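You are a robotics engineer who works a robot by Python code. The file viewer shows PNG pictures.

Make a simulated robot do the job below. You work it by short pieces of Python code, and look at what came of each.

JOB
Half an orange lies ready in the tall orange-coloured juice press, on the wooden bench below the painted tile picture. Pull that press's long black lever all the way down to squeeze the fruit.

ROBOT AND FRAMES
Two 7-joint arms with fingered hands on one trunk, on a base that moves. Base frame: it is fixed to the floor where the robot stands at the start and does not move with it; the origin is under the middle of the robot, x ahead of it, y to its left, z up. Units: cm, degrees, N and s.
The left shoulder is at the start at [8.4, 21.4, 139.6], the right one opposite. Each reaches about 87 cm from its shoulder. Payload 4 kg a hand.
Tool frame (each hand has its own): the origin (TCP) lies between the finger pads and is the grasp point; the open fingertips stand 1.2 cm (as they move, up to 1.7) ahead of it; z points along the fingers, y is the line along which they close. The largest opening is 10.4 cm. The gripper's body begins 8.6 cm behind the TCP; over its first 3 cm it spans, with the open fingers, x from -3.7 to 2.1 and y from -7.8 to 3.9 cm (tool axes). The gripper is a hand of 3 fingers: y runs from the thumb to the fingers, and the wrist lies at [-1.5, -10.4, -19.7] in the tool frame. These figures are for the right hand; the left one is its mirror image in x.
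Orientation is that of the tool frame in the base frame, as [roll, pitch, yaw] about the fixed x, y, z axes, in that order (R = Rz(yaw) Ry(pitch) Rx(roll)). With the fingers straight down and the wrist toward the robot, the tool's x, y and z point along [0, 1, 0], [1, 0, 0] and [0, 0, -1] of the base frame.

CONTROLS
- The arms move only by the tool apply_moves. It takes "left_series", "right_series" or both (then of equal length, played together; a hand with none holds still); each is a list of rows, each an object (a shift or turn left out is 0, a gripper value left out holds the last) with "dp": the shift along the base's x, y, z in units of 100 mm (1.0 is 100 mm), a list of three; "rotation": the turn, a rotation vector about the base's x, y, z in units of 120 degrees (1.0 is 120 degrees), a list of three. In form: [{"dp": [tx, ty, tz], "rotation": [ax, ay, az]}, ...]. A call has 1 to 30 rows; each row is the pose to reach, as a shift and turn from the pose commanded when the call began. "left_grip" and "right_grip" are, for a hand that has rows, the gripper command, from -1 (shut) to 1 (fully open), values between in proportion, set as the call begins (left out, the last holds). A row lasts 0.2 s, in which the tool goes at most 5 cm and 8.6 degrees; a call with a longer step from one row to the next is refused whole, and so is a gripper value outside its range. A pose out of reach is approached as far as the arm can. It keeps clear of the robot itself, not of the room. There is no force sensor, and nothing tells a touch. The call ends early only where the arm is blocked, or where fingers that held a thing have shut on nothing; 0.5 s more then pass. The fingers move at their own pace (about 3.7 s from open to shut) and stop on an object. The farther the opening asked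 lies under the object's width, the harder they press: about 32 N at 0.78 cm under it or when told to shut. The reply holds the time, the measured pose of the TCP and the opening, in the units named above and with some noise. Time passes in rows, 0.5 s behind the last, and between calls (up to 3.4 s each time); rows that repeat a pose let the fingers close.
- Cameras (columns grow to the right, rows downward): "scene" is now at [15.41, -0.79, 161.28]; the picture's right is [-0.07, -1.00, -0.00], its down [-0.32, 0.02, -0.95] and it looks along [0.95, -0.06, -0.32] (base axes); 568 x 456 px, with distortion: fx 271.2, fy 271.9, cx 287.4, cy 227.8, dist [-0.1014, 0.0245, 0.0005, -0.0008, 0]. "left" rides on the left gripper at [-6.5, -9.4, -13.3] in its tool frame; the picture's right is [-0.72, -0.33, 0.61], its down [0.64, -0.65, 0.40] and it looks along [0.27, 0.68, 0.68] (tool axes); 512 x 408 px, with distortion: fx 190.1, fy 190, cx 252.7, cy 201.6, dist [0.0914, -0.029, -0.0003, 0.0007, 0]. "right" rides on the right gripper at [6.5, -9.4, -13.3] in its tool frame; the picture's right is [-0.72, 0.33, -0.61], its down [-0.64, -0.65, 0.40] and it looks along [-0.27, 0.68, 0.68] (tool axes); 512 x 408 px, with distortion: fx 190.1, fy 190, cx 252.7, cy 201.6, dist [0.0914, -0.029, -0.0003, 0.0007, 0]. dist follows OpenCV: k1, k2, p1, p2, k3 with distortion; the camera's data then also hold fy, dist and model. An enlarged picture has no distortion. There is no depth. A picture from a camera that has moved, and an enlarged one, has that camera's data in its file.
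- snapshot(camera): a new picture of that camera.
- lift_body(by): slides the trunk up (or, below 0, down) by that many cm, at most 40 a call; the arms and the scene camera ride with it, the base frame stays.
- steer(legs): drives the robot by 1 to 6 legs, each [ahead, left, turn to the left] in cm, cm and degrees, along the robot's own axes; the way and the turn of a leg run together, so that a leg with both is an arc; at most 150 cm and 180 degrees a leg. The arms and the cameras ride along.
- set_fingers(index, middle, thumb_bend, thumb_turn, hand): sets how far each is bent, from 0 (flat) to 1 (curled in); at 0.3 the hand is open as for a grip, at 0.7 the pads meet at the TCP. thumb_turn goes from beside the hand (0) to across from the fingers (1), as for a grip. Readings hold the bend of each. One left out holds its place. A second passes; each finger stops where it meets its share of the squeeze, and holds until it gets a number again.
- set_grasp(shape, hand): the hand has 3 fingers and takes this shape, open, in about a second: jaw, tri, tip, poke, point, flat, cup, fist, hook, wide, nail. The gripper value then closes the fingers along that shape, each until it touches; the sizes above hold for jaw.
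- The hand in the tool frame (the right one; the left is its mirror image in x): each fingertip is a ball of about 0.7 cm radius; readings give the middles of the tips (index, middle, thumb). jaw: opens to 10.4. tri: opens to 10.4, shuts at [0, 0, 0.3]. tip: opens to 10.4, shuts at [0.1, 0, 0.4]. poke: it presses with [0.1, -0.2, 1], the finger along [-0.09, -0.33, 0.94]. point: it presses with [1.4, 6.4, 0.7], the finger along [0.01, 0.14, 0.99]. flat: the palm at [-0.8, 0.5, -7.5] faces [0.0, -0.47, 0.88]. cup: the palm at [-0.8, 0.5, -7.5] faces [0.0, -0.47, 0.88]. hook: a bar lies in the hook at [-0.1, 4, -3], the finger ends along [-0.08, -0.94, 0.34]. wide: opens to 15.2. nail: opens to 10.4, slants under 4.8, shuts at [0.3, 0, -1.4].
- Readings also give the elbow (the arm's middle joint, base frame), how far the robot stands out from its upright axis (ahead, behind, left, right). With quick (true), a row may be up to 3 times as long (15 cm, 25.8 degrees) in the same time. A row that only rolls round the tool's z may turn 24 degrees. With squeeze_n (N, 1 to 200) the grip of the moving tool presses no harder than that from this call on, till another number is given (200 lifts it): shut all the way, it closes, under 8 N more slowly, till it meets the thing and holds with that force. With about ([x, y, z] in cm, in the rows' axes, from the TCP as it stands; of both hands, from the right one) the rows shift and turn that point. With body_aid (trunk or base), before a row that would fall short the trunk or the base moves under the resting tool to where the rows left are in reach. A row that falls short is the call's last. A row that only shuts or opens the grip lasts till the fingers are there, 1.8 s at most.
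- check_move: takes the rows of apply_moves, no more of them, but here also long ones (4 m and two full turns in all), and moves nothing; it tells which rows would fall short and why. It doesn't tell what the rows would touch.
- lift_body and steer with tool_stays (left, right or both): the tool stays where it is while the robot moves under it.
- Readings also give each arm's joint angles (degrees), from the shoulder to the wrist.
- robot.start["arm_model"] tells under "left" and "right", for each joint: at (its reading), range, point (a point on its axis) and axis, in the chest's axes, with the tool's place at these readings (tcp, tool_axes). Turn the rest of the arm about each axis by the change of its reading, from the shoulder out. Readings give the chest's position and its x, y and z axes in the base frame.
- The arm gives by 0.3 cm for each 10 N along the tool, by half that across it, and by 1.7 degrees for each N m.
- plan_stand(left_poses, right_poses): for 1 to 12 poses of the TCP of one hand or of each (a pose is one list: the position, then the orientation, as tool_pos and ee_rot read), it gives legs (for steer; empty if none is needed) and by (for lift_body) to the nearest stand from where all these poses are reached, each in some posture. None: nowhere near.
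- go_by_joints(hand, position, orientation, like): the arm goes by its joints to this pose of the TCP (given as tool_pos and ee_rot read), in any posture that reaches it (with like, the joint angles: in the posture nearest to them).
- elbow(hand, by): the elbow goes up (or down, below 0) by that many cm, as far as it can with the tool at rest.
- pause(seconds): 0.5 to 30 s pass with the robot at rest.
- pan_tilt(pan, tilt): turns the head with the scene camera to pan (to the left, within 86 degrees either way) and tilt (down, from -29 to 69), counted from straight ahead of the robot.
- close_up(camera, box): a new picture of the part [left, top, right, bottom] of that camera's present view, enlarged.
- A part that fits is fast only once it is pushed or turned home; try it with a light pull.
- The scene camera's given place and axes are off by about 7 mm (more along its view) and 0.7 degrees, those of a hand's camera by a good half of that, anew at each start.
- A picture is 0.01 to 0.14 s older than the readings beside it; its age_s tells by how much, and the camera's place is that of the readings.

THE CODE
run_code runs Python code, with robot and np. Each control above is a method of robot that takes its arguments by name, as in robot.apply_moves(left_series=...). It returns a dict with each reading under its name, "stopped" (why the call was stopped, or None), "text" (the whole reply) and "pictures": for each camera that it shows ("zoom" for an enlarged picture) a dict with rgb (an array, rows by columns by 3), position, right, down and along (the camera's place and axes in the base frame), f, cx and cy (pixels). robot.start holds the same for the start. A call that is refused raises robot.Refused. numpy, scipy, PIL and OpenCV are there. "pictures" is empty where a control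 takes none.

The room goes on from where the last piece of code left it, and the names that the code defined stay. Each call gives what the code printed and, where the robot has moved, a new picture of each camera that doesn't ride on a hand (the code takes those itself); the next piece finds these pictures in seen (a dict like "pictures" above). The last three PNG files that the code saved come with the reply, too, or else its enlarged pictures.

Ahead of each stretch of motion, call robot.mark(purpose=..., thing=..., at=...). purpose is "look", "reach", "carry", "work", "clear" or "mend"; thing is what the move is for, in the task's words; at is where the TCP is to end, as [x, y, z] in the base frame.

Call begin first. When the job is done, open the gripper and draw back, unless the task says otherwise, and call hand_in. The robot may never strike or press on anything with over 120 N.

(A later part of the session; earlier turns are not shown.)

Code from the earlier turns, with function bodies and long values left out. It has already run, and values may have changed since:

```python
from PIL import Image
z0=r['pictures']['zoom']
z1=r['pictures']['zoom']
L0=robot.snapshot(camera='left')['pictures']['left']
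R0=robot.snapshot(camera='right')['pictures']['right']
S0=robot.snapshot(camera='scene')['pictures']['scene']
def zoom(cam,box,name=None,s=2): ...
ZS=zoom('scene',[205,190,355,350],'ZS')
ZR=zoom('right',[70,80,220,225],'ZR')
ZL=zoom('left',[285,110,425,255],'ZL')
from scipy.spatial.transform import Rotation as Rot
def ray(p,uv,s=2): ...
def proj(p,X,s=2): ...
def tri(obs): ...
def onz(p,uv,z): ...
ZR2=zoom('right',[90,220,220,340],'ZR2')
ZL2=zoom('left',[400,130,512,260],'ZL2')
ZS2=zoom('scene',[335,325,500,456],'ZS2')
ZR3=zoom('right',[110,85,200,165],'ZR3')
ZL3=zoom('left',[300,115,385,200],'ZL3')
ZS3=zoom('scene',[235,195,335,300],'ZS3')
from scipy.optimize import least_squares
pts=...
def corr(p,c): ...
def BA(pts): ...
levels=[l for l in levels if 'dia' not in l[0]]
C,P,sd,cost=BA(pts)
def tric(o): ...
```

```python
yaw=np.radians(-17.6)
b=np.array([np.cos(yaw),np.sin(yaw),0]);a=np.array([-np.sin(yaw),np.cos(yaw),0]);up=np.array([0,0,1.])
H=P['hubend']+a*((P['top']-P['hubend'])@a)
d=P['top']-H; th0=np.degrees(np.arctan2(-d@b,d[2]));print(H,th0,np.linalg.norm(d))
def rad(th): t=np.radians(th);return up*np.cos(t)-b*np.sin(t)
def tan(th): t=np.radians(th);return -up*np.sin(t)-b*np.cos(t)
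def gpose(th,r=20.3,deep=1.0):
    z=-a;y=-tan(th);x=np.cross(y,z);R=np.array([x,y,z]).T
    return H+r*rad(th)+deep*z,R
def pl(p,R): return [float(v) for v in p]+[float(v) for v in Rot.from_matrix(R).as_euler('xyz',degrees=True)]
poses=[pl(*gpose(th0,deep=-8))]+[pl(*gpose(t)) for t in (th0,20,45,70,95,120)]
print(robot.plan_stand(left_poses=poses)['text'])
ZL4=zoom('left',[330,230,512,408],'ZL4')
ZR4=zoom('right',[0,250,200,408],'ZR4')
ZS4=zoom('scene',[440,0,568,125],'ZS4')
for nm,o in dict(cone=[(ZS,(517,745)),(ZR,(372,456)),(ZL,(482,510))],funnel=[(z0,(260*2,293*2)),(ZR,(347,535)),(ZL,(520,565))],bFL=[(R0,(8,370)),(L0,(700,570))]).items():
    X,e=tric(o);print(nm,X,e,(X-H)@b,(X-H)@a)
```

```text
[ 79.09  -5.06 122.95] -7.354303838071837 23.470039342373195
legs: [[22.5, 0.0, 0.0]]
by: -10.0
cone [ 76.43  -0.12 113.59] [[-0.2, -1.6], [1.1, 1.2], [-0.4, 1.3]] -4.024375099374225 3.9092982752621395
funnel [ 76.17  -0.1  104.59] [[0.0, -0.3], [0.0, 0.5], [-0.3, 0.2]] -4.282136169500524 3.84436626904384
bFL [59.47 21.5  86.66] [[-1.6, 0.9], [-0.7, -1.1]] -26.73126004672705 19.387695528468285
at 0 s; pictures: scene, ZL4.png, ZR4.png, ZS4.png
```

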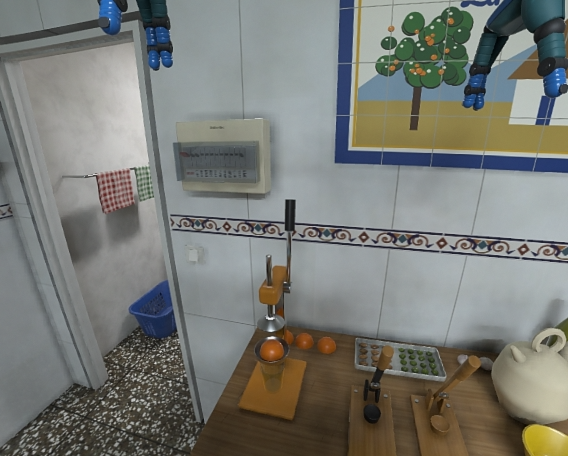

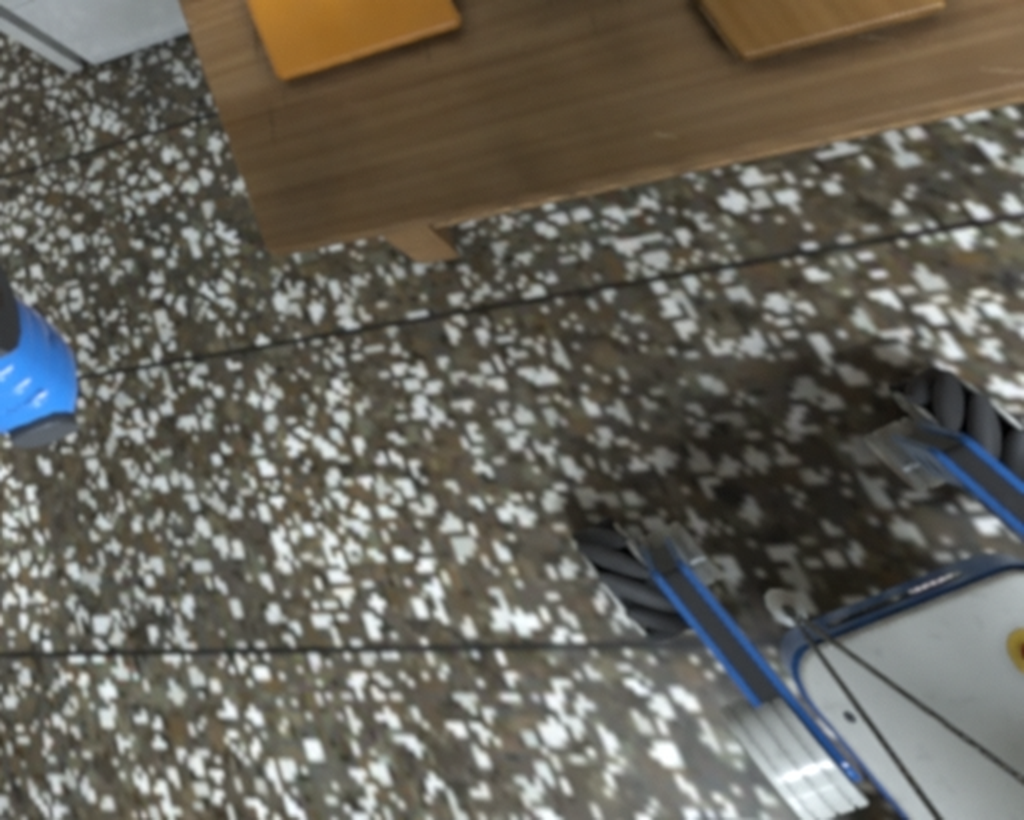

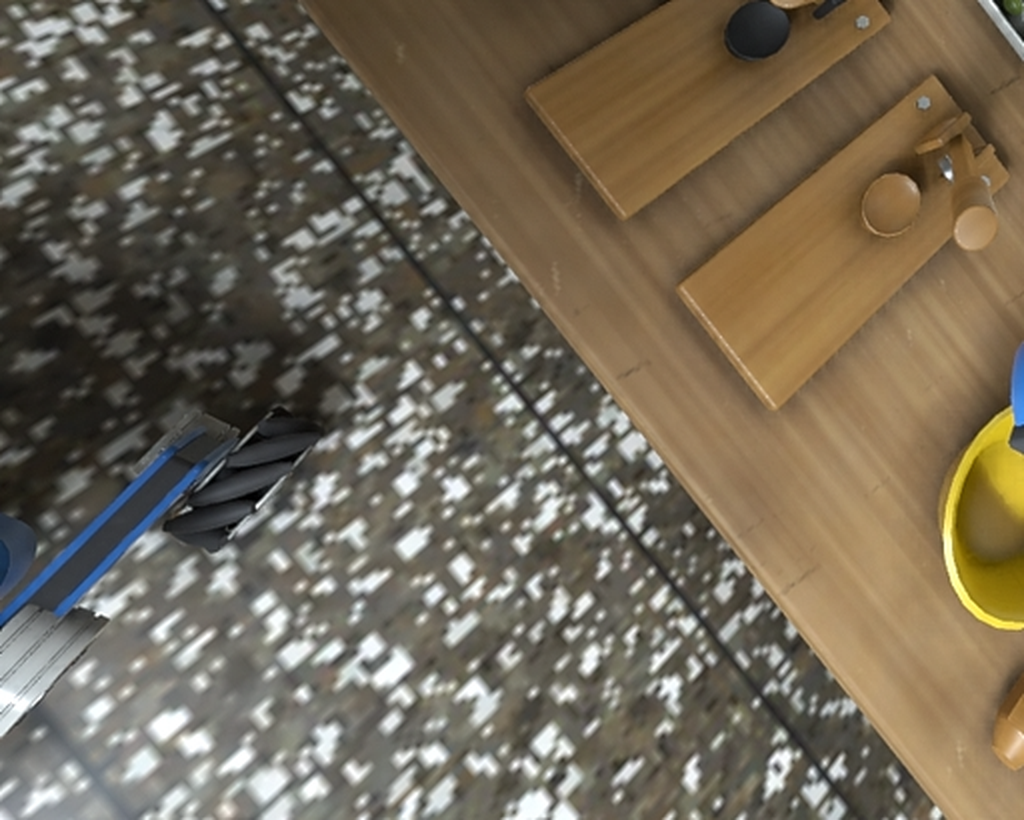

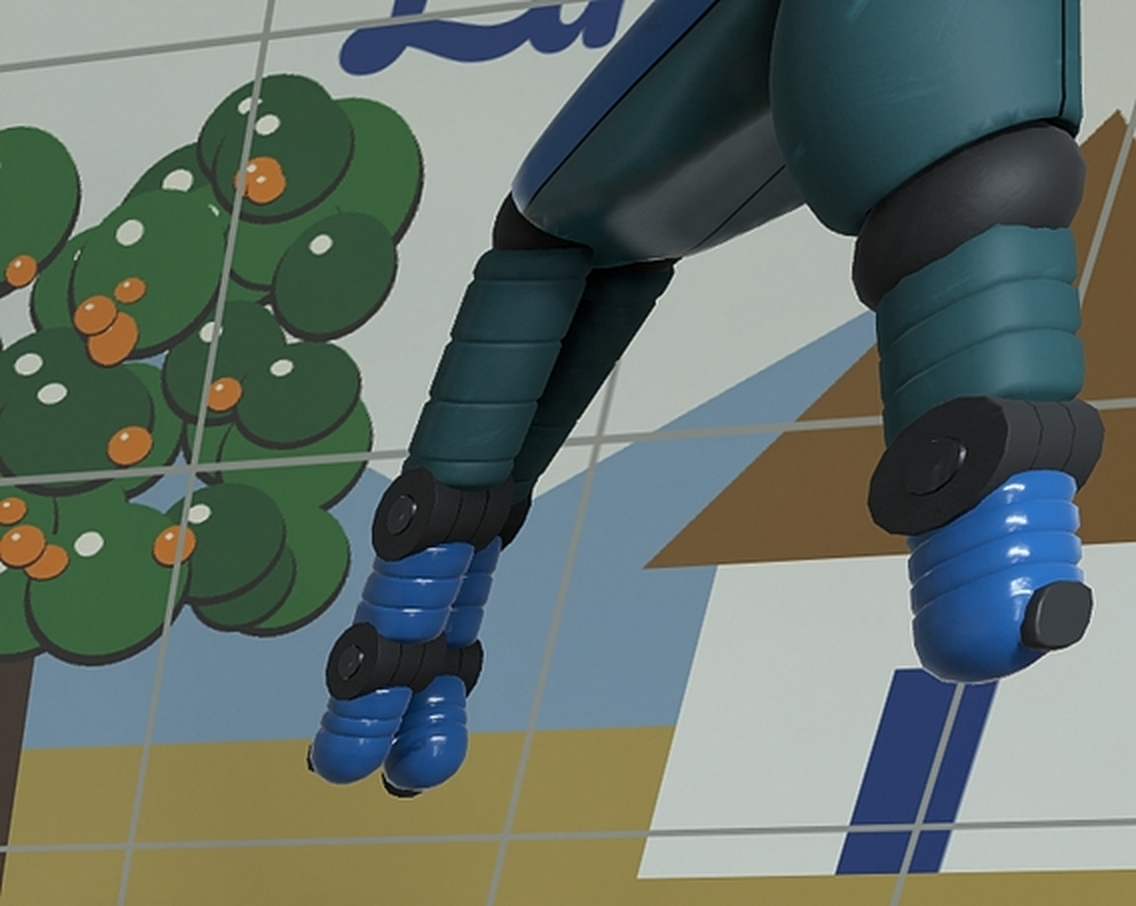

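```python
print('wheelL',onz(corr(ZL4,C),(590,528),9),'wheelR',onz(corr(ZR4,C),(305,420),9),'leg',onz(corr(ZL4,C),(440,260),0))
print('front edge',[(onz(corr(ZR4,C),uv,87)@b) for uv in ((305,0),(560,335),(942,818))],'H',H@b,H@a)
am=robot.start['arm_model']['left']
q0=np.array(am['at']);AX=np.array(am['axis']);AX/=np.linalg.norm(AX,axis=1)[:,None];PT=np.array(am['point']);RG=np.array(am['range'])
def fk(q):
    R=np.eye(3);t=np.zeros(3);J=[]
    for i in range(7):
        J.append(R@PT[i]+t)
        Ri=Rot.from_rotvec(AX[i]*np.radians(q[i]-q0[i])).as_matrix()
        t=t+R@(PT[i]-Ri@PT[i]);R=R@Ri
    return R@np.array(am['tcp'])+t,R@np.array(am['tool_axes']).T,np.array(J)
def ik(p,R,qs,w=0.003):
    def f(q):
        pp,RR,_=fk(q);return np.r_[pp-p,20*Rot.from_matrix(RR@R.T).as_rotvec(),w*(q-qs),0.001*(q-RG.mean(1))]
    s=least_squares(f,np.clip(qs,RG[:,0]+.1,RG[:,1]-.1),bounds=(RG[:,0],RG[:,1]))
    return s.x,np.linalg.norm(s.fun[:6])
from scipy.spatial.transform import Slerp
def sim(bb,aa,hd=-17.6,dz=0):
    Rc=Rot.from_euler('z',hd,degrees=True).as_matrix();c=bb*b+aa*a+up*(136.1+dz)
    q=q0.copy();p,R,_=fk(q);p1,R1=gpose(th0,deep=-8);p1=Rc.T@(p1-c);R1=Rc.T@R1
    sl=Slerp([0,1],Rot.from_matrix([R,R1]))
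    for s in np.linspace(0,1,12)[1:]: q,e=ik(p+(p1-p)*s,sl(s).as_matrix(),q)
    print('stand',bb,aa,hd,dz,'pre',q.round(),round(e,2))
    for t in np.r_[th0,np.arange(10,131,20)]:
        p1,R1=gpose(t);q,e=ik(Rc.T@(p1-c),Rc.T@R1,q);J=fk(q)[2]
        print(round(t),q.round(),round(e,2),'elbow',J[3].round(),'wrist',J[5].round(),round(np.linalg.norm(J[5]-J[1]),1))
sim(8,5);sim(12,10)
```

```text
Traceback (most recent call last):
  File "code10", line 2, in <module>
    print('wheelL',onz(corr(ZL4,C),(590,528),9),'wheelR',onz(corr(ZR4,C),(305,420),9),'leg',onz(corr(ZL4,C),(440,260),0))
                       ~~~~^^^^^^^
  File "code7", line 31, in corr
    e=c[p['cam']]; B=np.array([p['right'],p['down'],p['along']]).T
        ~^^^^^^^
KeyError: 'cam'
at 0 s; pictures: none, as the robot has not moved
```

```python
ZL4['cam']=2;ZR4['cam']=1;ZS4['cam']=0
CAM={'scene':0,'right':1,'left':2}
def zoom(cam,box,name=None,s=2):
    p=robot.close_up(camera=cam,box=[int(v) for v in box])['pictures']['zoom'];p['cam']=CAM[cam]
    if name: save(p,name)
    return p
def save(p,name,s=2): Image.fromarray(p['rgb']).resize((p['rgb'].shape[1]*s,p['rgb'].shape[0]*s),Image.LANCZOS).save(name+'.png')
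def snap(cam,name=None):
    p=robot.snapshot(camera=cam)['pictures'][cam];p['cam']=CAM[cam]
    if name: save(p,name)
    return p
print('wheelL',onz(corr(ZL4,C),(590,528),9),'wheelR',onz(corr(ZR4,C),(305,420),9),'leg',onz(corr(ZL4,C),(440,260),0))
print('front edge',[(onz(corr(ZR4,C),uv,87)@b) for uv in ((305,0),(560,335),(942,818))],'H',H@b,H@a)
am=robot.start['arm_model']['left']
q0=np.array(am['at']);AX=np.array(am['axis']);AX/=np.linalg.norm(AX,axis=1)[:,None];PT=np.array(am['point']);RG=np.array(am['range'])
def fk(q):
    R=np.eye(3);t=np.zeros(3);J=[]
    for i in range(7):
        J.append(R@PT[i]+t)
        Ri=Rot.from_rotvec(AX[i]*np.radians(q[i]-q0[i])).as_matrix()
        t=t+R@(PT[i]-Ri@PT[i]);R=R@Ri
    return R@np.array(am['tcp'])+t,R@np.array(am['tool_axes']).T,np.array(J)
def ik(p,R,qs,w=0.003):
    def f(q):
        pp,RR,_=fk(q);return np.r_[pp-p,20*Rot.from_matrix(RR@R.T).as_rotvec(),w*(q-qs),0.001*(q-RG.mean(1))]
    s=least_squares(f,np.clip(qs,RG[:,0]+.1,RG[:,1]-.1),bounds=(RG[:,0],RG[:,1]))
    return s.x,np.linalg.norm(s.fun[:6])
from scipy.spatial.transform import Slerp
def sim(bb,aa,hd=-17.6,dz=0):
    Rc=Rot.from_euler('z',hd,degrees=True).as_matrix();c=bb*b+aa*a+up*(136.1+dz)
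    q=q0.copy();p,R,_=fk(q);p1,R1=gpose(th0,deep=-8);p1=Rc.T@(p1-c);R1=Rc.T@R1
    sl=Slerp([0,1],Rot.from_matrix([R,R1]))
    for s in np.linspace(0,1,12)[1:]: q,e=ik(p+(p1-p)*s,sl(s).as_matrix(),q)
    print('stand',bb,aa,hd,dz,'pre',q.round(),round(e,2))
    for t in np.r_[th0,np.arange(10,131,20)]:
        p1,R1=gpose(t);q,e=ik(Rc.T@(p1-c),Rc.T@R1,q);J=fk(q)[2]
        print(round(t),q.round(),round(e,2),'elbow',J[3].round(),'wrist',J[5].round(),round(np.linalg.norm(J[5]-J[1]),1))
sim(8,5);sim(12,10)
```

```text
wheelL [29.69 20.23  9.  ] wheelR [ 29.77 -20.09   9.  ] leg [63.97 13.08  0.  ]
front edge [np.float64(49.76061553791711), np.float64(49.3336035159781), np.float64(49.26923331725076)] H 76.91572617163607 19.08821518549432
stand 8 5 -17.6 0 pre [ 53.  41.   3.  68.  99. -65.  49.] 0.0
-7 [ 53.  35.  -2.  77.  90. -58.  58.] 0.0 elbow [ 35.  36. -11.] wrist [61. 33.  7.] 53.9
10 [ 42.  32.   4.  93.  91. -52.  46.] 0.0 elbow [ 31.  37. -17.] wrist [55. 33.  4.] 48.5
30 [ 30.  24.  10. 104.  98. -51.  21.] 0.0 elbow [ 26.  34. -23.] wrist [50. 33. -2.] 44.0
50 [ 22.  12.  16. 108. 109. -59. -10.] 0.0 elbow [ 22.  29. -28.] wrist [48. 33. -9.] 42.6
70 [ 17.   3.  20. 102. 119. -75. -40.] 0.0 elbow [ 19.  25. -30.] wrist [ 48.  33. -17.] 44.9
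90 [ 19.   0.  23.  89. 125. -94. -67.] 0.0 elbow [ 20.  23. -29.] wrist [ 50.  33. -24.] 50.0
110 [  26.    3.   25.   67.  123. -114.  -95.] 0.0 elbow [ 24.  24. -27.] wrist [ 55.  33. -29.] 56.7
130 [  42.   29.  -40.   36.  164. -115. -149.] 0.9 elbow [ 31.  34. -19.] wrist [ 60.  33. -33.] 62.7
stand 12 10 -17.6 0 pre [ 47.  43.  -1.  85.  97. -57.  60.] 0.0
-7 [ 50.  37.  -8.  90.  85. -51.  71.] 0.0 elbow [ 33.  37. -13.] wrist [57. 28.  7.] 49.3
10 [ 39.  35.  -4. 105.  84. -43.  58.] 0.0 elbow [ 29.  38. -18.] wrist [51. 28.  4.] 43.8
30 [ 26.  28.   1. 115.  93. -39.  30.] 0.0 elbow [ 24.  36. -24.] wrist [46. 28. -2.] 39.3
50 [ 15.  13.   7. 118. 107. -49.  -8.] 0.0 elbow [ 19.  30. -29.] wrist [44. 28. -9.] 38.0
70 [ 10.   2.  10. 112. 118. -67. -41.] 0.0 elbow [ 15.  24. -31.] wrist [ 44.  28. -17.] 40.6
90 [ 10.  -1.  13.  99. 125. -87. -69.] 0.0 elbow [ 15.  22. -31.] wrist [ 46.  28. -24.] 46.0
110 [  17.   -0.   15.   80.  125. -106.  -95.] 0.0 elbow [ 19.  23. -30.] wrist [ 51.  28. -29.] 52.9
130 [  29.   14.   -3.   53.  132. -115. -133.] 0.01 elbow [ 26.  28. -25.] wrist [ 57.  28. -33.] 60.0
at 0 s; pictures: none, as the robot has not moved
```

```python
PSI,PHI=18,5
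def gpose(th,r=20.3,deep=1.0):
    z=-a;y=-tan(th);x=np.cross(y,z);R=np.array([x,y,z]).T
    R=R@Rot.from_euler('x',PHI,degrees=True).as_matrix()@Rot.from_euler('y',PSI,degrees=True).as_matrix()
    return H+r*rad(th)+deep*R[:,2],R
print(gpose(0))
sim(14,10,-15)
sim(14,10,-15,-10)
```

```text
(array([ 78.72,  -5.94, 142.94]), array([[ 0.12,  0.92, -0.37],
       [ 0.29, -0.38, -0.88],
       [-0.95,  0.  , -0.31]]))
stand 14 10 -15 0 pre [ 62.  42.  -6.  74.  94. -75.  53.] 0.0
-7 [ 59.  36. -11.  84.  86. -68.  62.] 0.0 elbow [36. 36. -8.] wrist [59. 26. 12.] 51.4
10 [ 47.  38.  -6. 104.  81. -59.  57.] 0.0 elbow [ 32.  38. -13.] wrist [51. 26. 10.] 44.0
30 [ 32.  37.  -3. 121.  78. -47.  43.] 0.0 elbow [ 26.  40. -19.] wrist [44. 26.  4.] 36.7
50 [ 16.  30.  -1. 129.  88. -38.   9.] 0.0 elbow [ 19.  38. -26.] wrist [40. 26. -4.] 32.8
70 [  3.  12.   2. 127. 107. -50. -39.] 0.0 elbow [ 11.  29. -31.] wrist [ 38.  27. -13.] 34.0
90 [ -1.   1.   6. 114. 119. -71. -76.] 0.0 elbow [  9.  24. -32.] wrist [ 40.  26. -22.] 39.7
110 [   4.   -2.    9.   95.  124.  -91. -105.] 0.0 elbow [ 12.  22. -32.] wrist [ 44.  26. -30.] 47.8
130 [  18.    0.   12.   67.  122. -110. -134.] 0.0 elbow [ 20.  23. -30.] wrist [ 51.  26. -36.] 56.6
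stand 14 10 -15 -10 pre [ 77.  41.  -3.  63.  89. -83.  55.] 0.0
-7 [ 72.  35.  -6.  76.  83. -77.  65.] 0.0 elbow [39. 33. -2.] wrist [59. 26. 22.] 54.2
10 [ 61.  36.  -2.  98.  80. -69.  62.] 0.0 elbow [37. 36. -7.] wrist [51. 26. 20.] 46.6
30 [ 47.  36.   2. 117.  76. -58.  53.] 0.0 elbow [ 32.  38. -14.] wrist [44. 26. 14.] 38.4
50 [ 31.  33.   4. 130.  79. -45.  31.] 0.0 elbow [ 26.  38. -21.] wrist [40. 26.  6.] 32.5
70 [ 16.  19.   5. 133.  96. -44. -14.] 0.0 elbow [ 19.  33. -28.] wrist [38. 27. -3.] 31.1
90 [  7.   4.   7. 125. 113. -61. -58.] 0.0 elbow [ 14.  25. -31.] wrist [ 40.  26. -12.] 34.9
110 [  8.  -2.  10. 109. 122. -81. -90.] 0.0 elbow [ 14.  22. -31.] wrist [ 44.  26. -20.] 42.2
130 [  17.   -2.   14.   86.  124. -100. -117.] 0.0 elbow [ 19.  21. -30.] wrist [ 51.  26. -26.] 50.8
at 0 s; pictures: none, as the robot has not moved
```

```python
pg,Rg=gpose(th0)
robot.mark(purpose='reach',thing="the juice press's long black lever",at=[float(v) for v in pg])
r=robot.steer(legs=[[14,6,-15]]);print(r['text'])
R1=snap('right','R1');L1=snap('left','L1');S1=snap('scene')
```

```text
t: 2.1
left_tool_pos: [64.08, 4.05, 170.16]
left_ee_rot: [-179.7, 0.1, 75.1]
left_opening: 10.35
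left_shape: jaw
left_bend: [0.3, 0.3, 0.3, 0.97]
left_fingertips: [[-0.62, 5.8, 0.33], [1.13, 5.92, 0.41], [-0.01, -5.9, 0.19]]
left_joint angles: [137.2, 52.3, -62.8, 59.5, 93.2, -115.4, 40.4]
left_elbow: [47.79, 26.9, 164.53]
right_tool_pos: [52.83, -35.65, 165.66]
right_ee_rot: [-179.8, 0.0, 75.2]
right_opening: 10.37
right_shape: jaw
right_bend: [0.3, 0.3, 0.3, 0.97]
right_fingertips: [[0.62, 5.73, 0.28], [-1.06, 5.84, 0.42], [-0.01, -5.92, 0.17]]
right_joint angles: [-20.2, 146.6, 64.8, 61.0, 120.7, -97.4, 20.1]
right_elbow: [19.03, -37.05, 162.68]
trunk travel left (down, up): [-77.6, 16.4]
robot x, y, heading: [14.25, 3.89, -14.9]
stands out: [55.6, 33.9, 38.3, 45.9]
chest position: [14.88, 3.89, 136.04]
chest axes: [[0.9665, -0.2566, -0.0032], [0.2566, 0.9665, -0.0004], [0.0032, -0.0005, 1.0]]
head pan, tilt: [-3.9, 18.4]
at 2 s; pictures: scene, R1.png, L1.png
```

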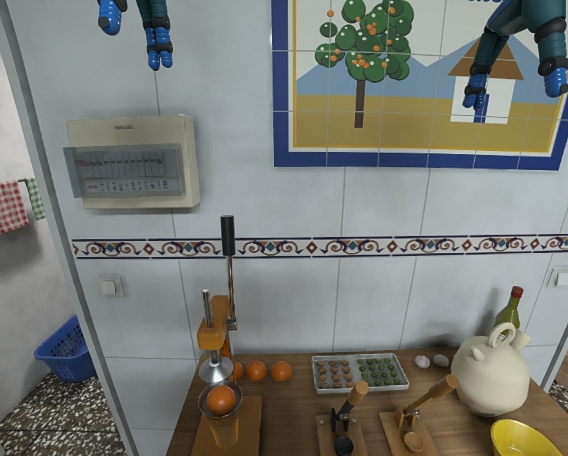

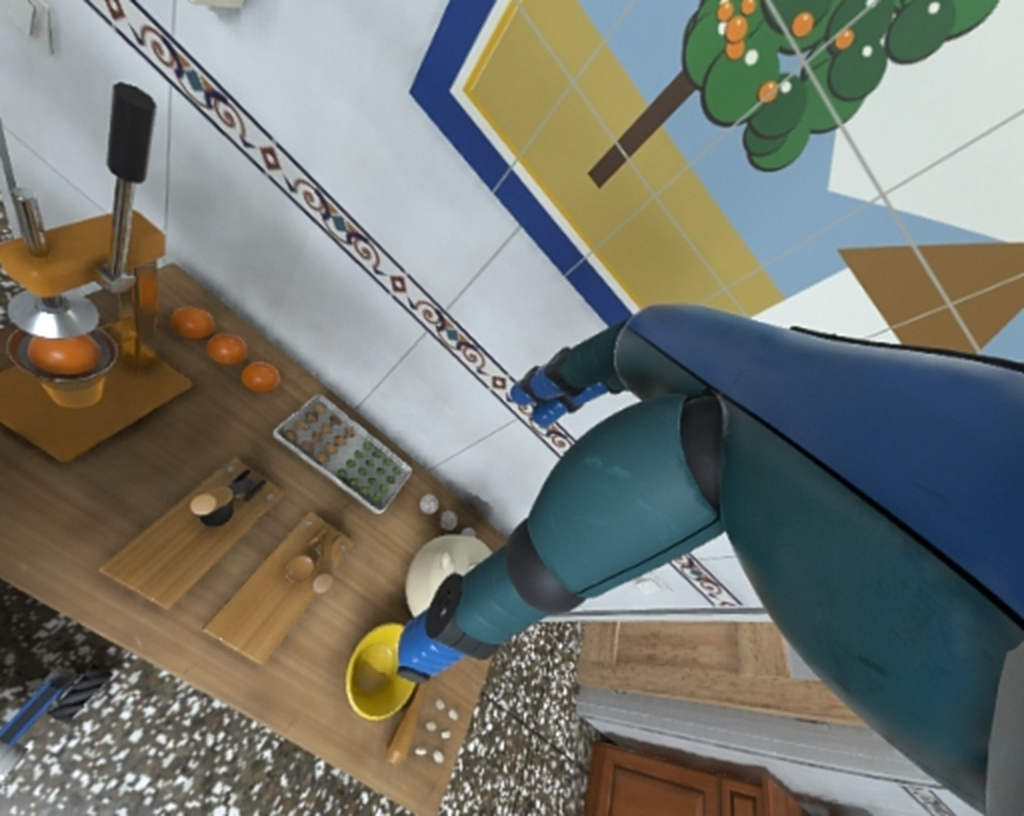

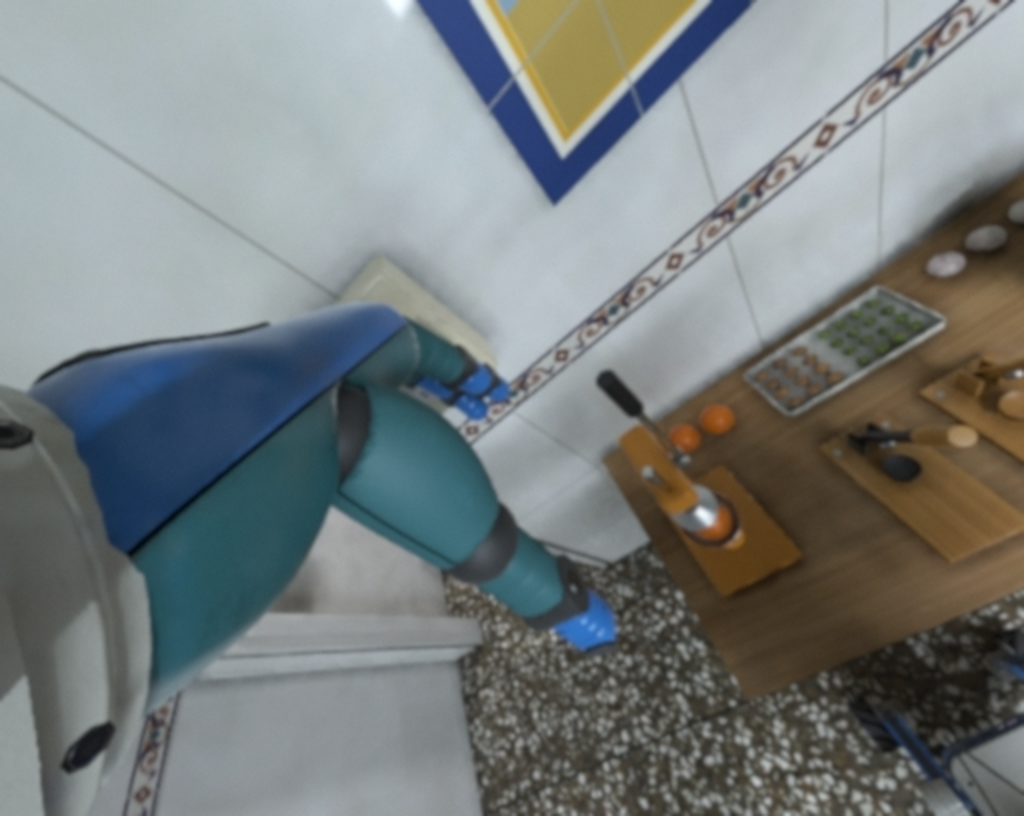

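```python
last=r
ZS5=zoom('scene',[165,208,290,345],'ZS5')
ZR5=zoom('right',[0,35,100,175],'ZR5')
ZL5=zoom('left',[290,178,410,302],'ZL5')
for p in (ZS5,ZR5,ZL5):
    print({k:proj(corr(p,C),P[k]).round(1).tolist() for k in ('top','ramtop','hubend','baseFR','baseFL','baseBR','or2','or3')})
```

```text
{'top': [581.5, 56.9], 'ramtop': [436.0, 538.0], 'hubend': [644.7, 749.5], 'baseFR': [746.8, 1847.3], 'baseFL': [261.2, 1861.9], 'baseBR': [796.4, 1255.1], 'or2': [761.0, 1071.5], 'or3': [930.5, 1075.3]}
{'top': [513.0, 104.9], 'ramtop': [189.5, 383.1], 'hubend': [464.6, 640.7], 'baseFR': [300.6, 1152.0], 'baseFL': [0.4, 954.4], 'baseBR': [652.7, 924.2], 'or2': [747.8, 819.4], 'or3': [844.5, 902.8]}
{'top': [224.0, 70.3], 'ramtop': [363.4, 384.2], 'hubend': [487.0, 324.3], 'baseFR': [843.3, 647.4], 'baseFL': [593.9, 778.9], 'baseBR': [599.1, 359.8], 'or2': [478.5, 273.7], 'or3': [583.2, 208.2]}
at 2 s; pictures: ZS5.png, ZR5.png, ZL5.png
```

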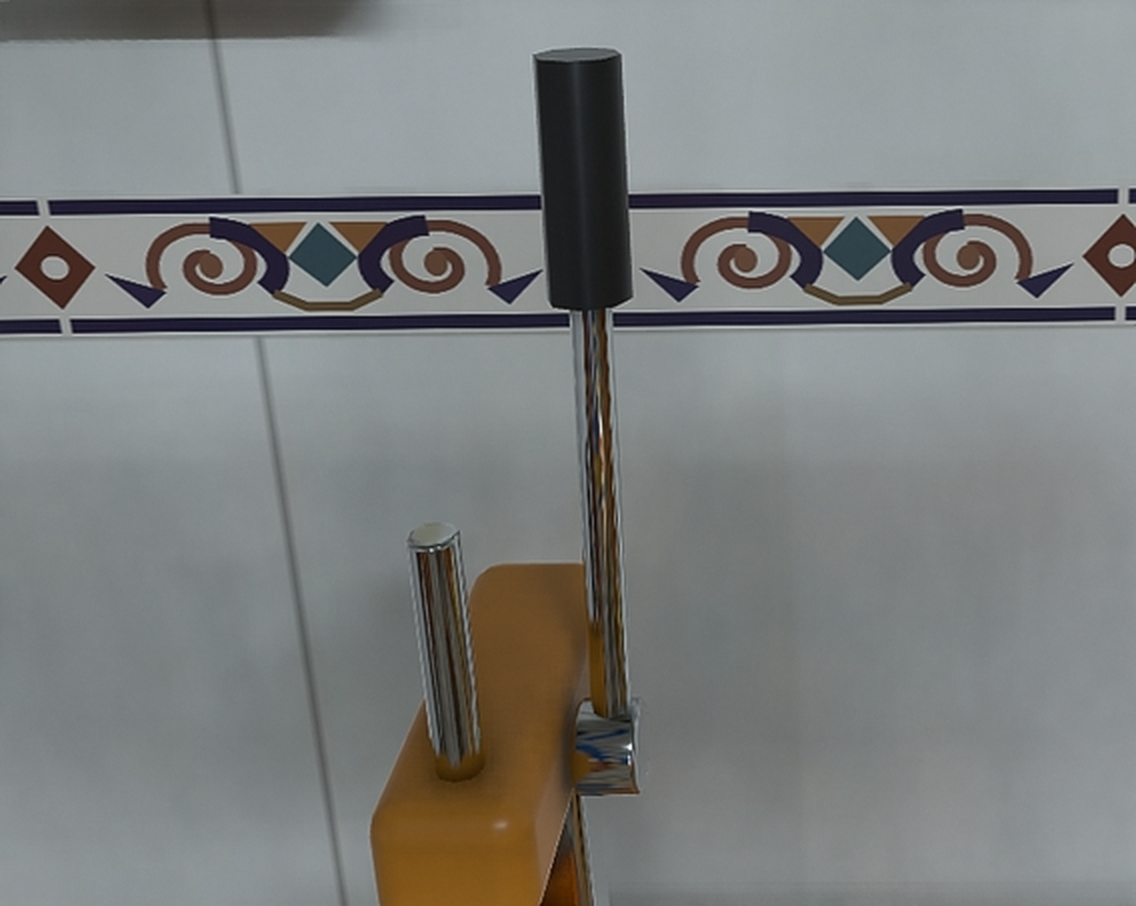

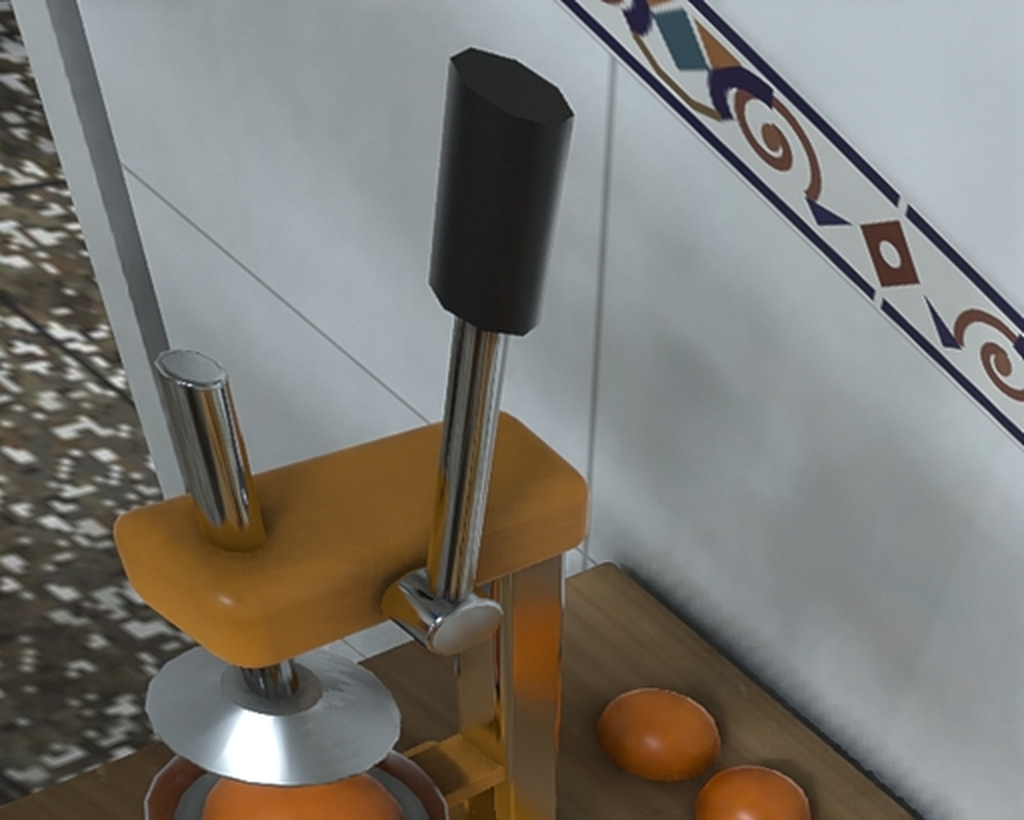

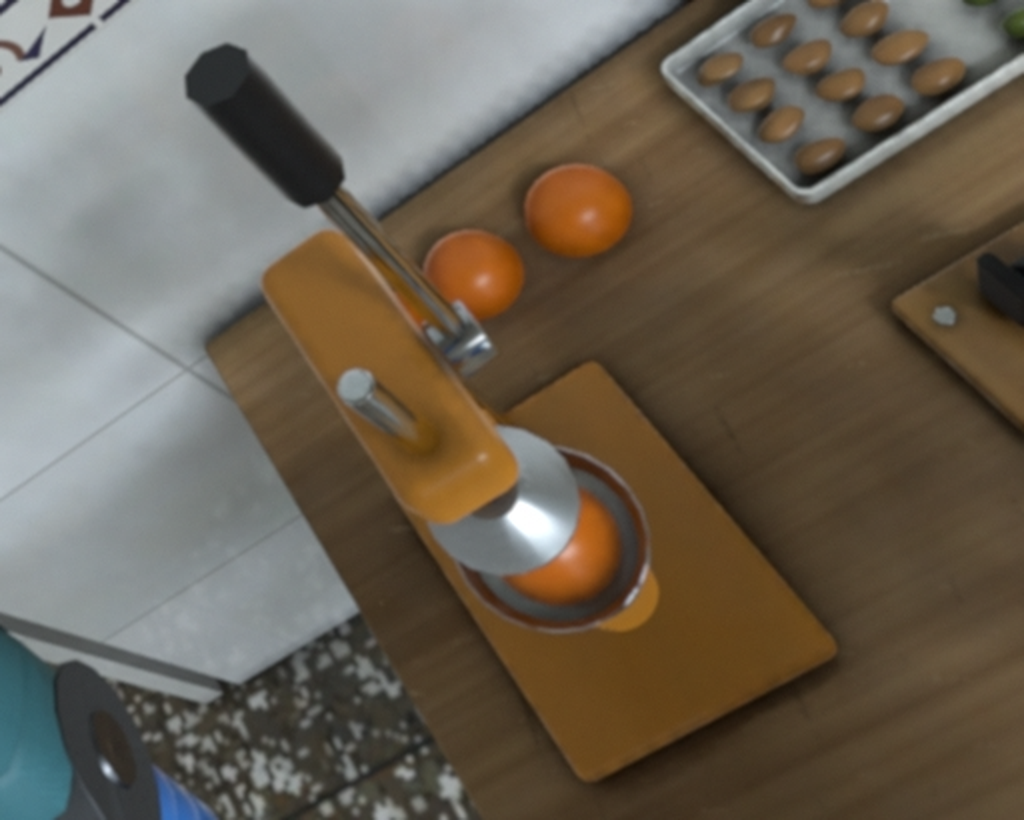

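```python
add={'top':[(ZS5,(577,54)),(ZR5,(511,86)),(ZL5,(218,76))],
'ramtop':[(ZS5,(433,533)),(ZR5,(191,367)),(ZL5,(356,385))],
'hubend':[(ZS5,(640,747)),(ZR5,(465,627))],
'baseFR':[(ZL5,(838,650))],'baseFL':[(ZL5,(587,781))],'baseBR':[(ZL5,(593,361))],
'or2':[(ZL5,(473,274))],'or3':[(ZL5,(578,210))],'sc1':[(ZL5,(944,315))],'al1':[(ZL5,(720,68))],'al4':[(ZL5,(821,156))],
'pic':[(S1,(548,333)),(R1,(410,93)),(L1,(555,205))]}
for k in add: pts[k]=pts[k]+add[k]
pts['or3'].append((R1,(260,376)));pts['or2'].append((R1,(226,348)));pts['or3'].append((S1,(563,742)));pts['or2'].append((S1,(512,740)))
pts['tealA']=[(ZS3,(336,281)),(ZR,(750,41)),(ZL,(92,180)),(ZS5,(322,255)),(ZR5,(681,39))]
pts['diaA']=[(ZR,(856,197)),(ZL3,(150,102)),(ZR5,(890,254))]
def shot(p): return (p['cam'],)+tuple(np.round(p['position'],0))
def BA2(pts):
    names=list(pts);X0=np.array([tri(pts[k])[0] for k in names])
    shots=sorted({shot(p) for k in pts for p,_ in pts[k]});ns=len(shots)
    sig=np.array([[.4,.4,.7,.4,.4,.4],[.25,.25,.4,.25,.25,.25],[.25,.25,.4,.25,.25,.25]]+[[.08]*3+[.12]*3]*ns);n=sig.size
    def res(x):
        c=x[:n].reshape(-1,6);X=dict(zip(names,x[n:].reshape(-1,3)));r=list((c/sig).ravel());cache={}
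        for k in names:
            for p,uv in pts[k]:
                if id(p) not in cache: cache[id(p)]=corr(p,c[:3]+c[3+shots.index(shot(p))])
                r+=list((proj(cache[id(p)],X[k])-uv)/(3 if k.startswith('base') else 1.5))
        for g,s in levels:
            z=np.array([X[k][2] for k in g]);r+=list((z-z.mean())/s)
        return np.array(r)
    s=least_squares(res,np.r_[np.zeros(n),X0.ravel()])
    cov=np.linalg.inv(s.jac.T@s.jac);print(s.x[:n].reshape(-1,6),'sd',np.sqrt(np.diag(cov))[n:n+3],'cost',s.cost)
    return s.x[:18].reshape(3,6),dict(zip(names,s.x[n:].reshape(-1,3)))
C,P=BA2(pts)
for k in ('top','ramtop','hubend','baseFR','baseFL','baseBR'): print(k,P[k])
for u,v in (('baseBR','baseFR'),('baseFL','baseFR'),('sc1','sc3'),('tealA','diaA')):
    d=P[u]-P[v];print(np.linalg.norm(d),np.degrees(np.arctan2(d[1],d[0])))
H=P['hubend']+a*((P['top']-P['hubend'])@a)
d=P['top']-H; th0=np.degrees(np.arctan2(-d@b,d[2]));LL=np.linalg.norm(d);print(H,th0,LL)
def cur(r): return np.array(r['left_tool_pos'],float),Rot.from_euler('xyz',r['left_ee_rot'],degrees=True).as_matrix()
def rows(ps,start):
    p0,R0_=start
    return [{'dp':[float(v) for v in (p-p0)/10],'rotation':[float(v) for v in np.degrees(Rot.from_matrix(R@R0_.T).as_rotvec())/120]} for p,R in ps]
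def ease(n,k=.25):
    t=(np.arange(n)+.5)/n;v=np.minimum(1,np.minimum(t,1-t)/k);s=np.cumsum(v);return s/s[-1]
p0,Rs=cur(last);p1,Rp=gpose(th0,deep=-6)
ctrl=p1-8*Rp[:,2]
sl=Slerp([0,1],Rot.from_matrix([Rs,Rp]))
reach=[((1-s)**2*p0+2*s*(1-s)*ctrl+s*s*p1,sl(min(s,1)).as_matrix()) for s in ease(13)]
print(np.array([p for p,_ in reach]))
print(robot.check_move(left_series=rows(reach+[gpose(t) for t in np.r_[th0,np.arange(0,131,10)]],(p0,Rs)))['text'])
```

```text
[[ 0.22 -0.08  0.41 -0.24 -0.36  0.19]
 [-0.08  0.06  0.49  0.01  0.13 -0.38]
 [-0.19 -0.15 -0.06  0.21 -0.09  0.01]
 [-0.   -0.01  0.02  0.01 -0.04  0.02]
 [ 0.01  0.01 -0.02 -0.04  0.    0.  ]
 [-0.01 -0.05 -0.01  0.1   0.05  0.03]
 [ 0.    0.06  0.03 -0.1  -0.02 -0.11]
 [-0.04  0.03  0.01  0.01 -0.02  0.03]
 [ 0.02 -0.05 -0.02  0.03  0.   -0.03]] sd [0.41 0.23 0.36] cost 18.451999461824055
top [ 82.51  -5.89 146.03]
ramtop [ 77.2   -0.1  133.25]
hubend [ 79.51  -5.87 122.47]
baseFR [66.47 -5.14 88.71]
baseFL [71.27 10.15 88.65]
baseBR [ 86.51 -11.49  88.72]
21.02798273837896 -17.575501722638826
16.025688211303713 72.55691455672212
17.627677042283047 72.46738206425877
12.900197073317235 72.35161283055709
[ 79.78  -5.02 122.47] -6.933218808287284 23.73299601881155
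[[ 64.82   4.12 169.43]
 [ 66.95   4.31 167.3 ]
 [ 70.24   4.52 163.95]
 [ 74.02   4.63 160.  ]
 [ 77.24   4.55 156.48]
 [ 79.89   4.27 153.4 ]
 [ 81.99   3.8  150.77]
 [ 83.52   3.13 148.57]
 [ 84.48   2.27 146.81]
 [ 84.89   1.22 145.5 ]
 [ 84.81   0.27 144.79]
 [ 84.61  -0.35 144.48]
 [ 84.52  -0.56 144.4 ]]
every row is in reach
left fingertips at the last pose, as now bent (base frame): [[60.4, -1.0, 113.8], [61.7, -0.9, 115.0], [68.4, -2.2, 105.2]]
at 2 s; pictures: scene
```

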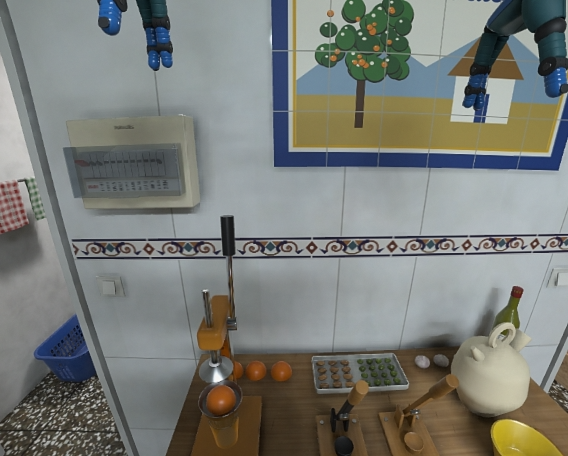

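```python
pg,Rg=gpose(th0)
robot.mark(purpose='reach',thing="the juice press's long black lever",at=[float(v) for v in pg])
last=robot.apply_moves(left_series=rows(reach,(p0,Rs)),left_grip=0.3);print(last['text'])
cmd=reach[-1]
def err(r,c):
    p,R=cur(r);return p-c[0],np.degrees(Rot.from_matrix(R@c[1].T).as_rotvec())
print(err(last,cmd))
L2=snap('left','L2')
ZR6=zoom('right',[0,0,130,175],'ZR6')
pr={k:proj(corr(L2,C),P[k]).round(1) for k in ('top','ramtop','hubend','baseFR','baseFL','baseBR','or2','or3')};print(pr)
ZL6=zoom('left',[230,130,440,330],'ZL6')
print({k:proj(corr(ZL6,C),P[k]).round(1) for k in P})
```

```text
Traceback (most recent call last):
  File "code16", line 4, in <module>
    last=robot.apply_moves(left_series=rows(reach,(p0,Rs)),left_grip=0.3);print(last['text'])
Refused: row 4 steps farther than a row can; nothing moved
at 2 s; pictures: scene
```

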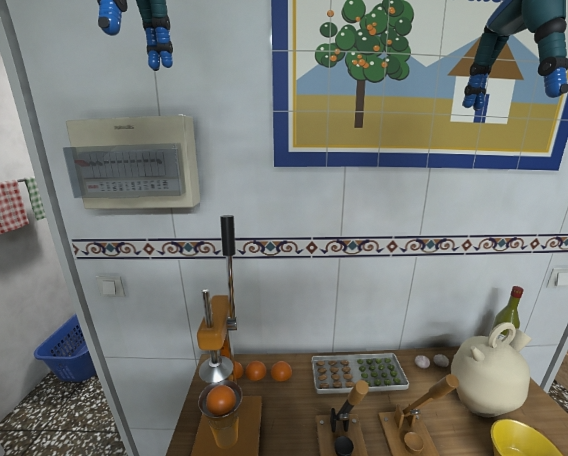

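```python
reach=[((1-s)**2*p0+2*s*(1-s)*ctrl+s*s*p1,sl(min(s,1)).as_matrix()) for s in ease(16)]
last=robot.apply_moves(left_series=rows(reach,(p0,Rs)),left_grip=0.3);print(last['text'])
cmd=reach[-1]
def err(r,c):
    p,R=cur(r);return p-c[0],np.degrees(Rot.from_matrix(R@c[1].T).as_rotvec())
print(err(last,cmd))
L2=snap('left','L2')
ZR6=zoom('right',[0,0,130,175],'ZR6')
pr={k:proj(corr(L2,C),P[k]).round(1) for k in ('top','ramtop','hubend','baseFR','baseFL','baseBR','or2','or3')};print(pr)
ZL6=zoom('left',[230,130,440,330],'ZL6')
print({k:proj(corr(ZL6,C),P[k]).round(1) for k in P})
```

```text
t: 6.3
left_tool_pos: [84.16, -0.38, 144.58]
left_ee_rot: [-158.4, 71.3, 88.4]
left_opening: 6.65
left_shape: jaw
left_bend: [0.44, 0.44, 0.46, 0.99]
left_fingertips: [[-0.6, 4.05, 0.47], [1.09, 4.13, 0.42], [-0.02, -4.21, 0.3]]
left_joint angles: [73.0, 62.7, -44.1, 73.7, 128.8, -52.5, 41.6]
left_elbow: [56.92, 38.27, 139.09]
right_tool_pos: [52.43, -35.71, 165.84]
right_ee_rot: [-179.9, 0.0, 75.1]
right_opening: 10.37
right_shape: jaw
right_bend: [0.3, 0.3, 0.3, 0.97]
right_fingertips: [[0.62, 5.73, 0.28], [-1.06, 5.84, 0.42], [-0.01, -5.92, 0.17]]
right_joint angles: [-20.1, 146.6, 64.8, 60.9, 120.7, -97.5, 20.0]
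right_elbow: [19.03, -37.05, 162.68]
left joints allow a turn about the tool's z of: [80.0, -70.0]
trunk travel left (down, up): [-77.6, 16.4]
robot x, y, heading: [14.24, 3.87, -14.9]
stands out: [76.0, 33.8, 51.2, 45.9]
chest position: [14.73, 3.94, 136.03]
chest axes: [[0.9665, -0.2566, -0.0024], [0.2566, 0.9665, -0.0002], [0.0023, -0.0004, 1.0]]
head pan, tilt: [-3.9, 18.4]
(array([-0.36,  0.18,  0.18]), array([ 0.02, -0.15,  0.47]))
{'top': array([618.5, 467.6]), 'ramtop': array([471.9, 715.5]), 'hubend': array([442.4, 664. ]), 'baseFR': array([354.2, 887.4]), 'baseFL': array([179.9, 972.8]), 'baseBR': array([341.7, 663.7]), 'or2': array([319.9, 593.1]), 'or3': array([374.6, 585.6])}
{'top': array([422.8, 430.3]), 'ramtop': array([120. , 924.8]), 'hubend': array([ 59.5, 825.9]), 'baseFR': array([-109.9, 1247.6]), 'baseFL': array([-482.8, 1468.2]), 'baseBR': array([-142.4,  821.4]), 'or3': array([-80.4, 670.1]), 'or2': array([-189.3,  682.4]), 'pic': array([ 373.4, -112.9]), 'sc1': array([ 96.5, 890.4]), 'sc2': array([186.3, 856.5]), 'sc3': array([261.9, 828. ]), 'h1': array([ 494.7, 1015.4]), 'h2': array([643.4, 903.5]), 'al1': array([ 54.5, 617.9]), 'al4': array([ 78.2, 719.1]), 'ol1': array([196.9, 692. ]), 'ol2': array([266.1, 671.1]), 'ol3': array([169. , 602.1]), 'tealA': array([-448. ,  128.7]), 'diaA': array([-132.2,  202.9])}
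at 6 s; pictures: scene, L2.png, ZR6.png, ZL6.png
```

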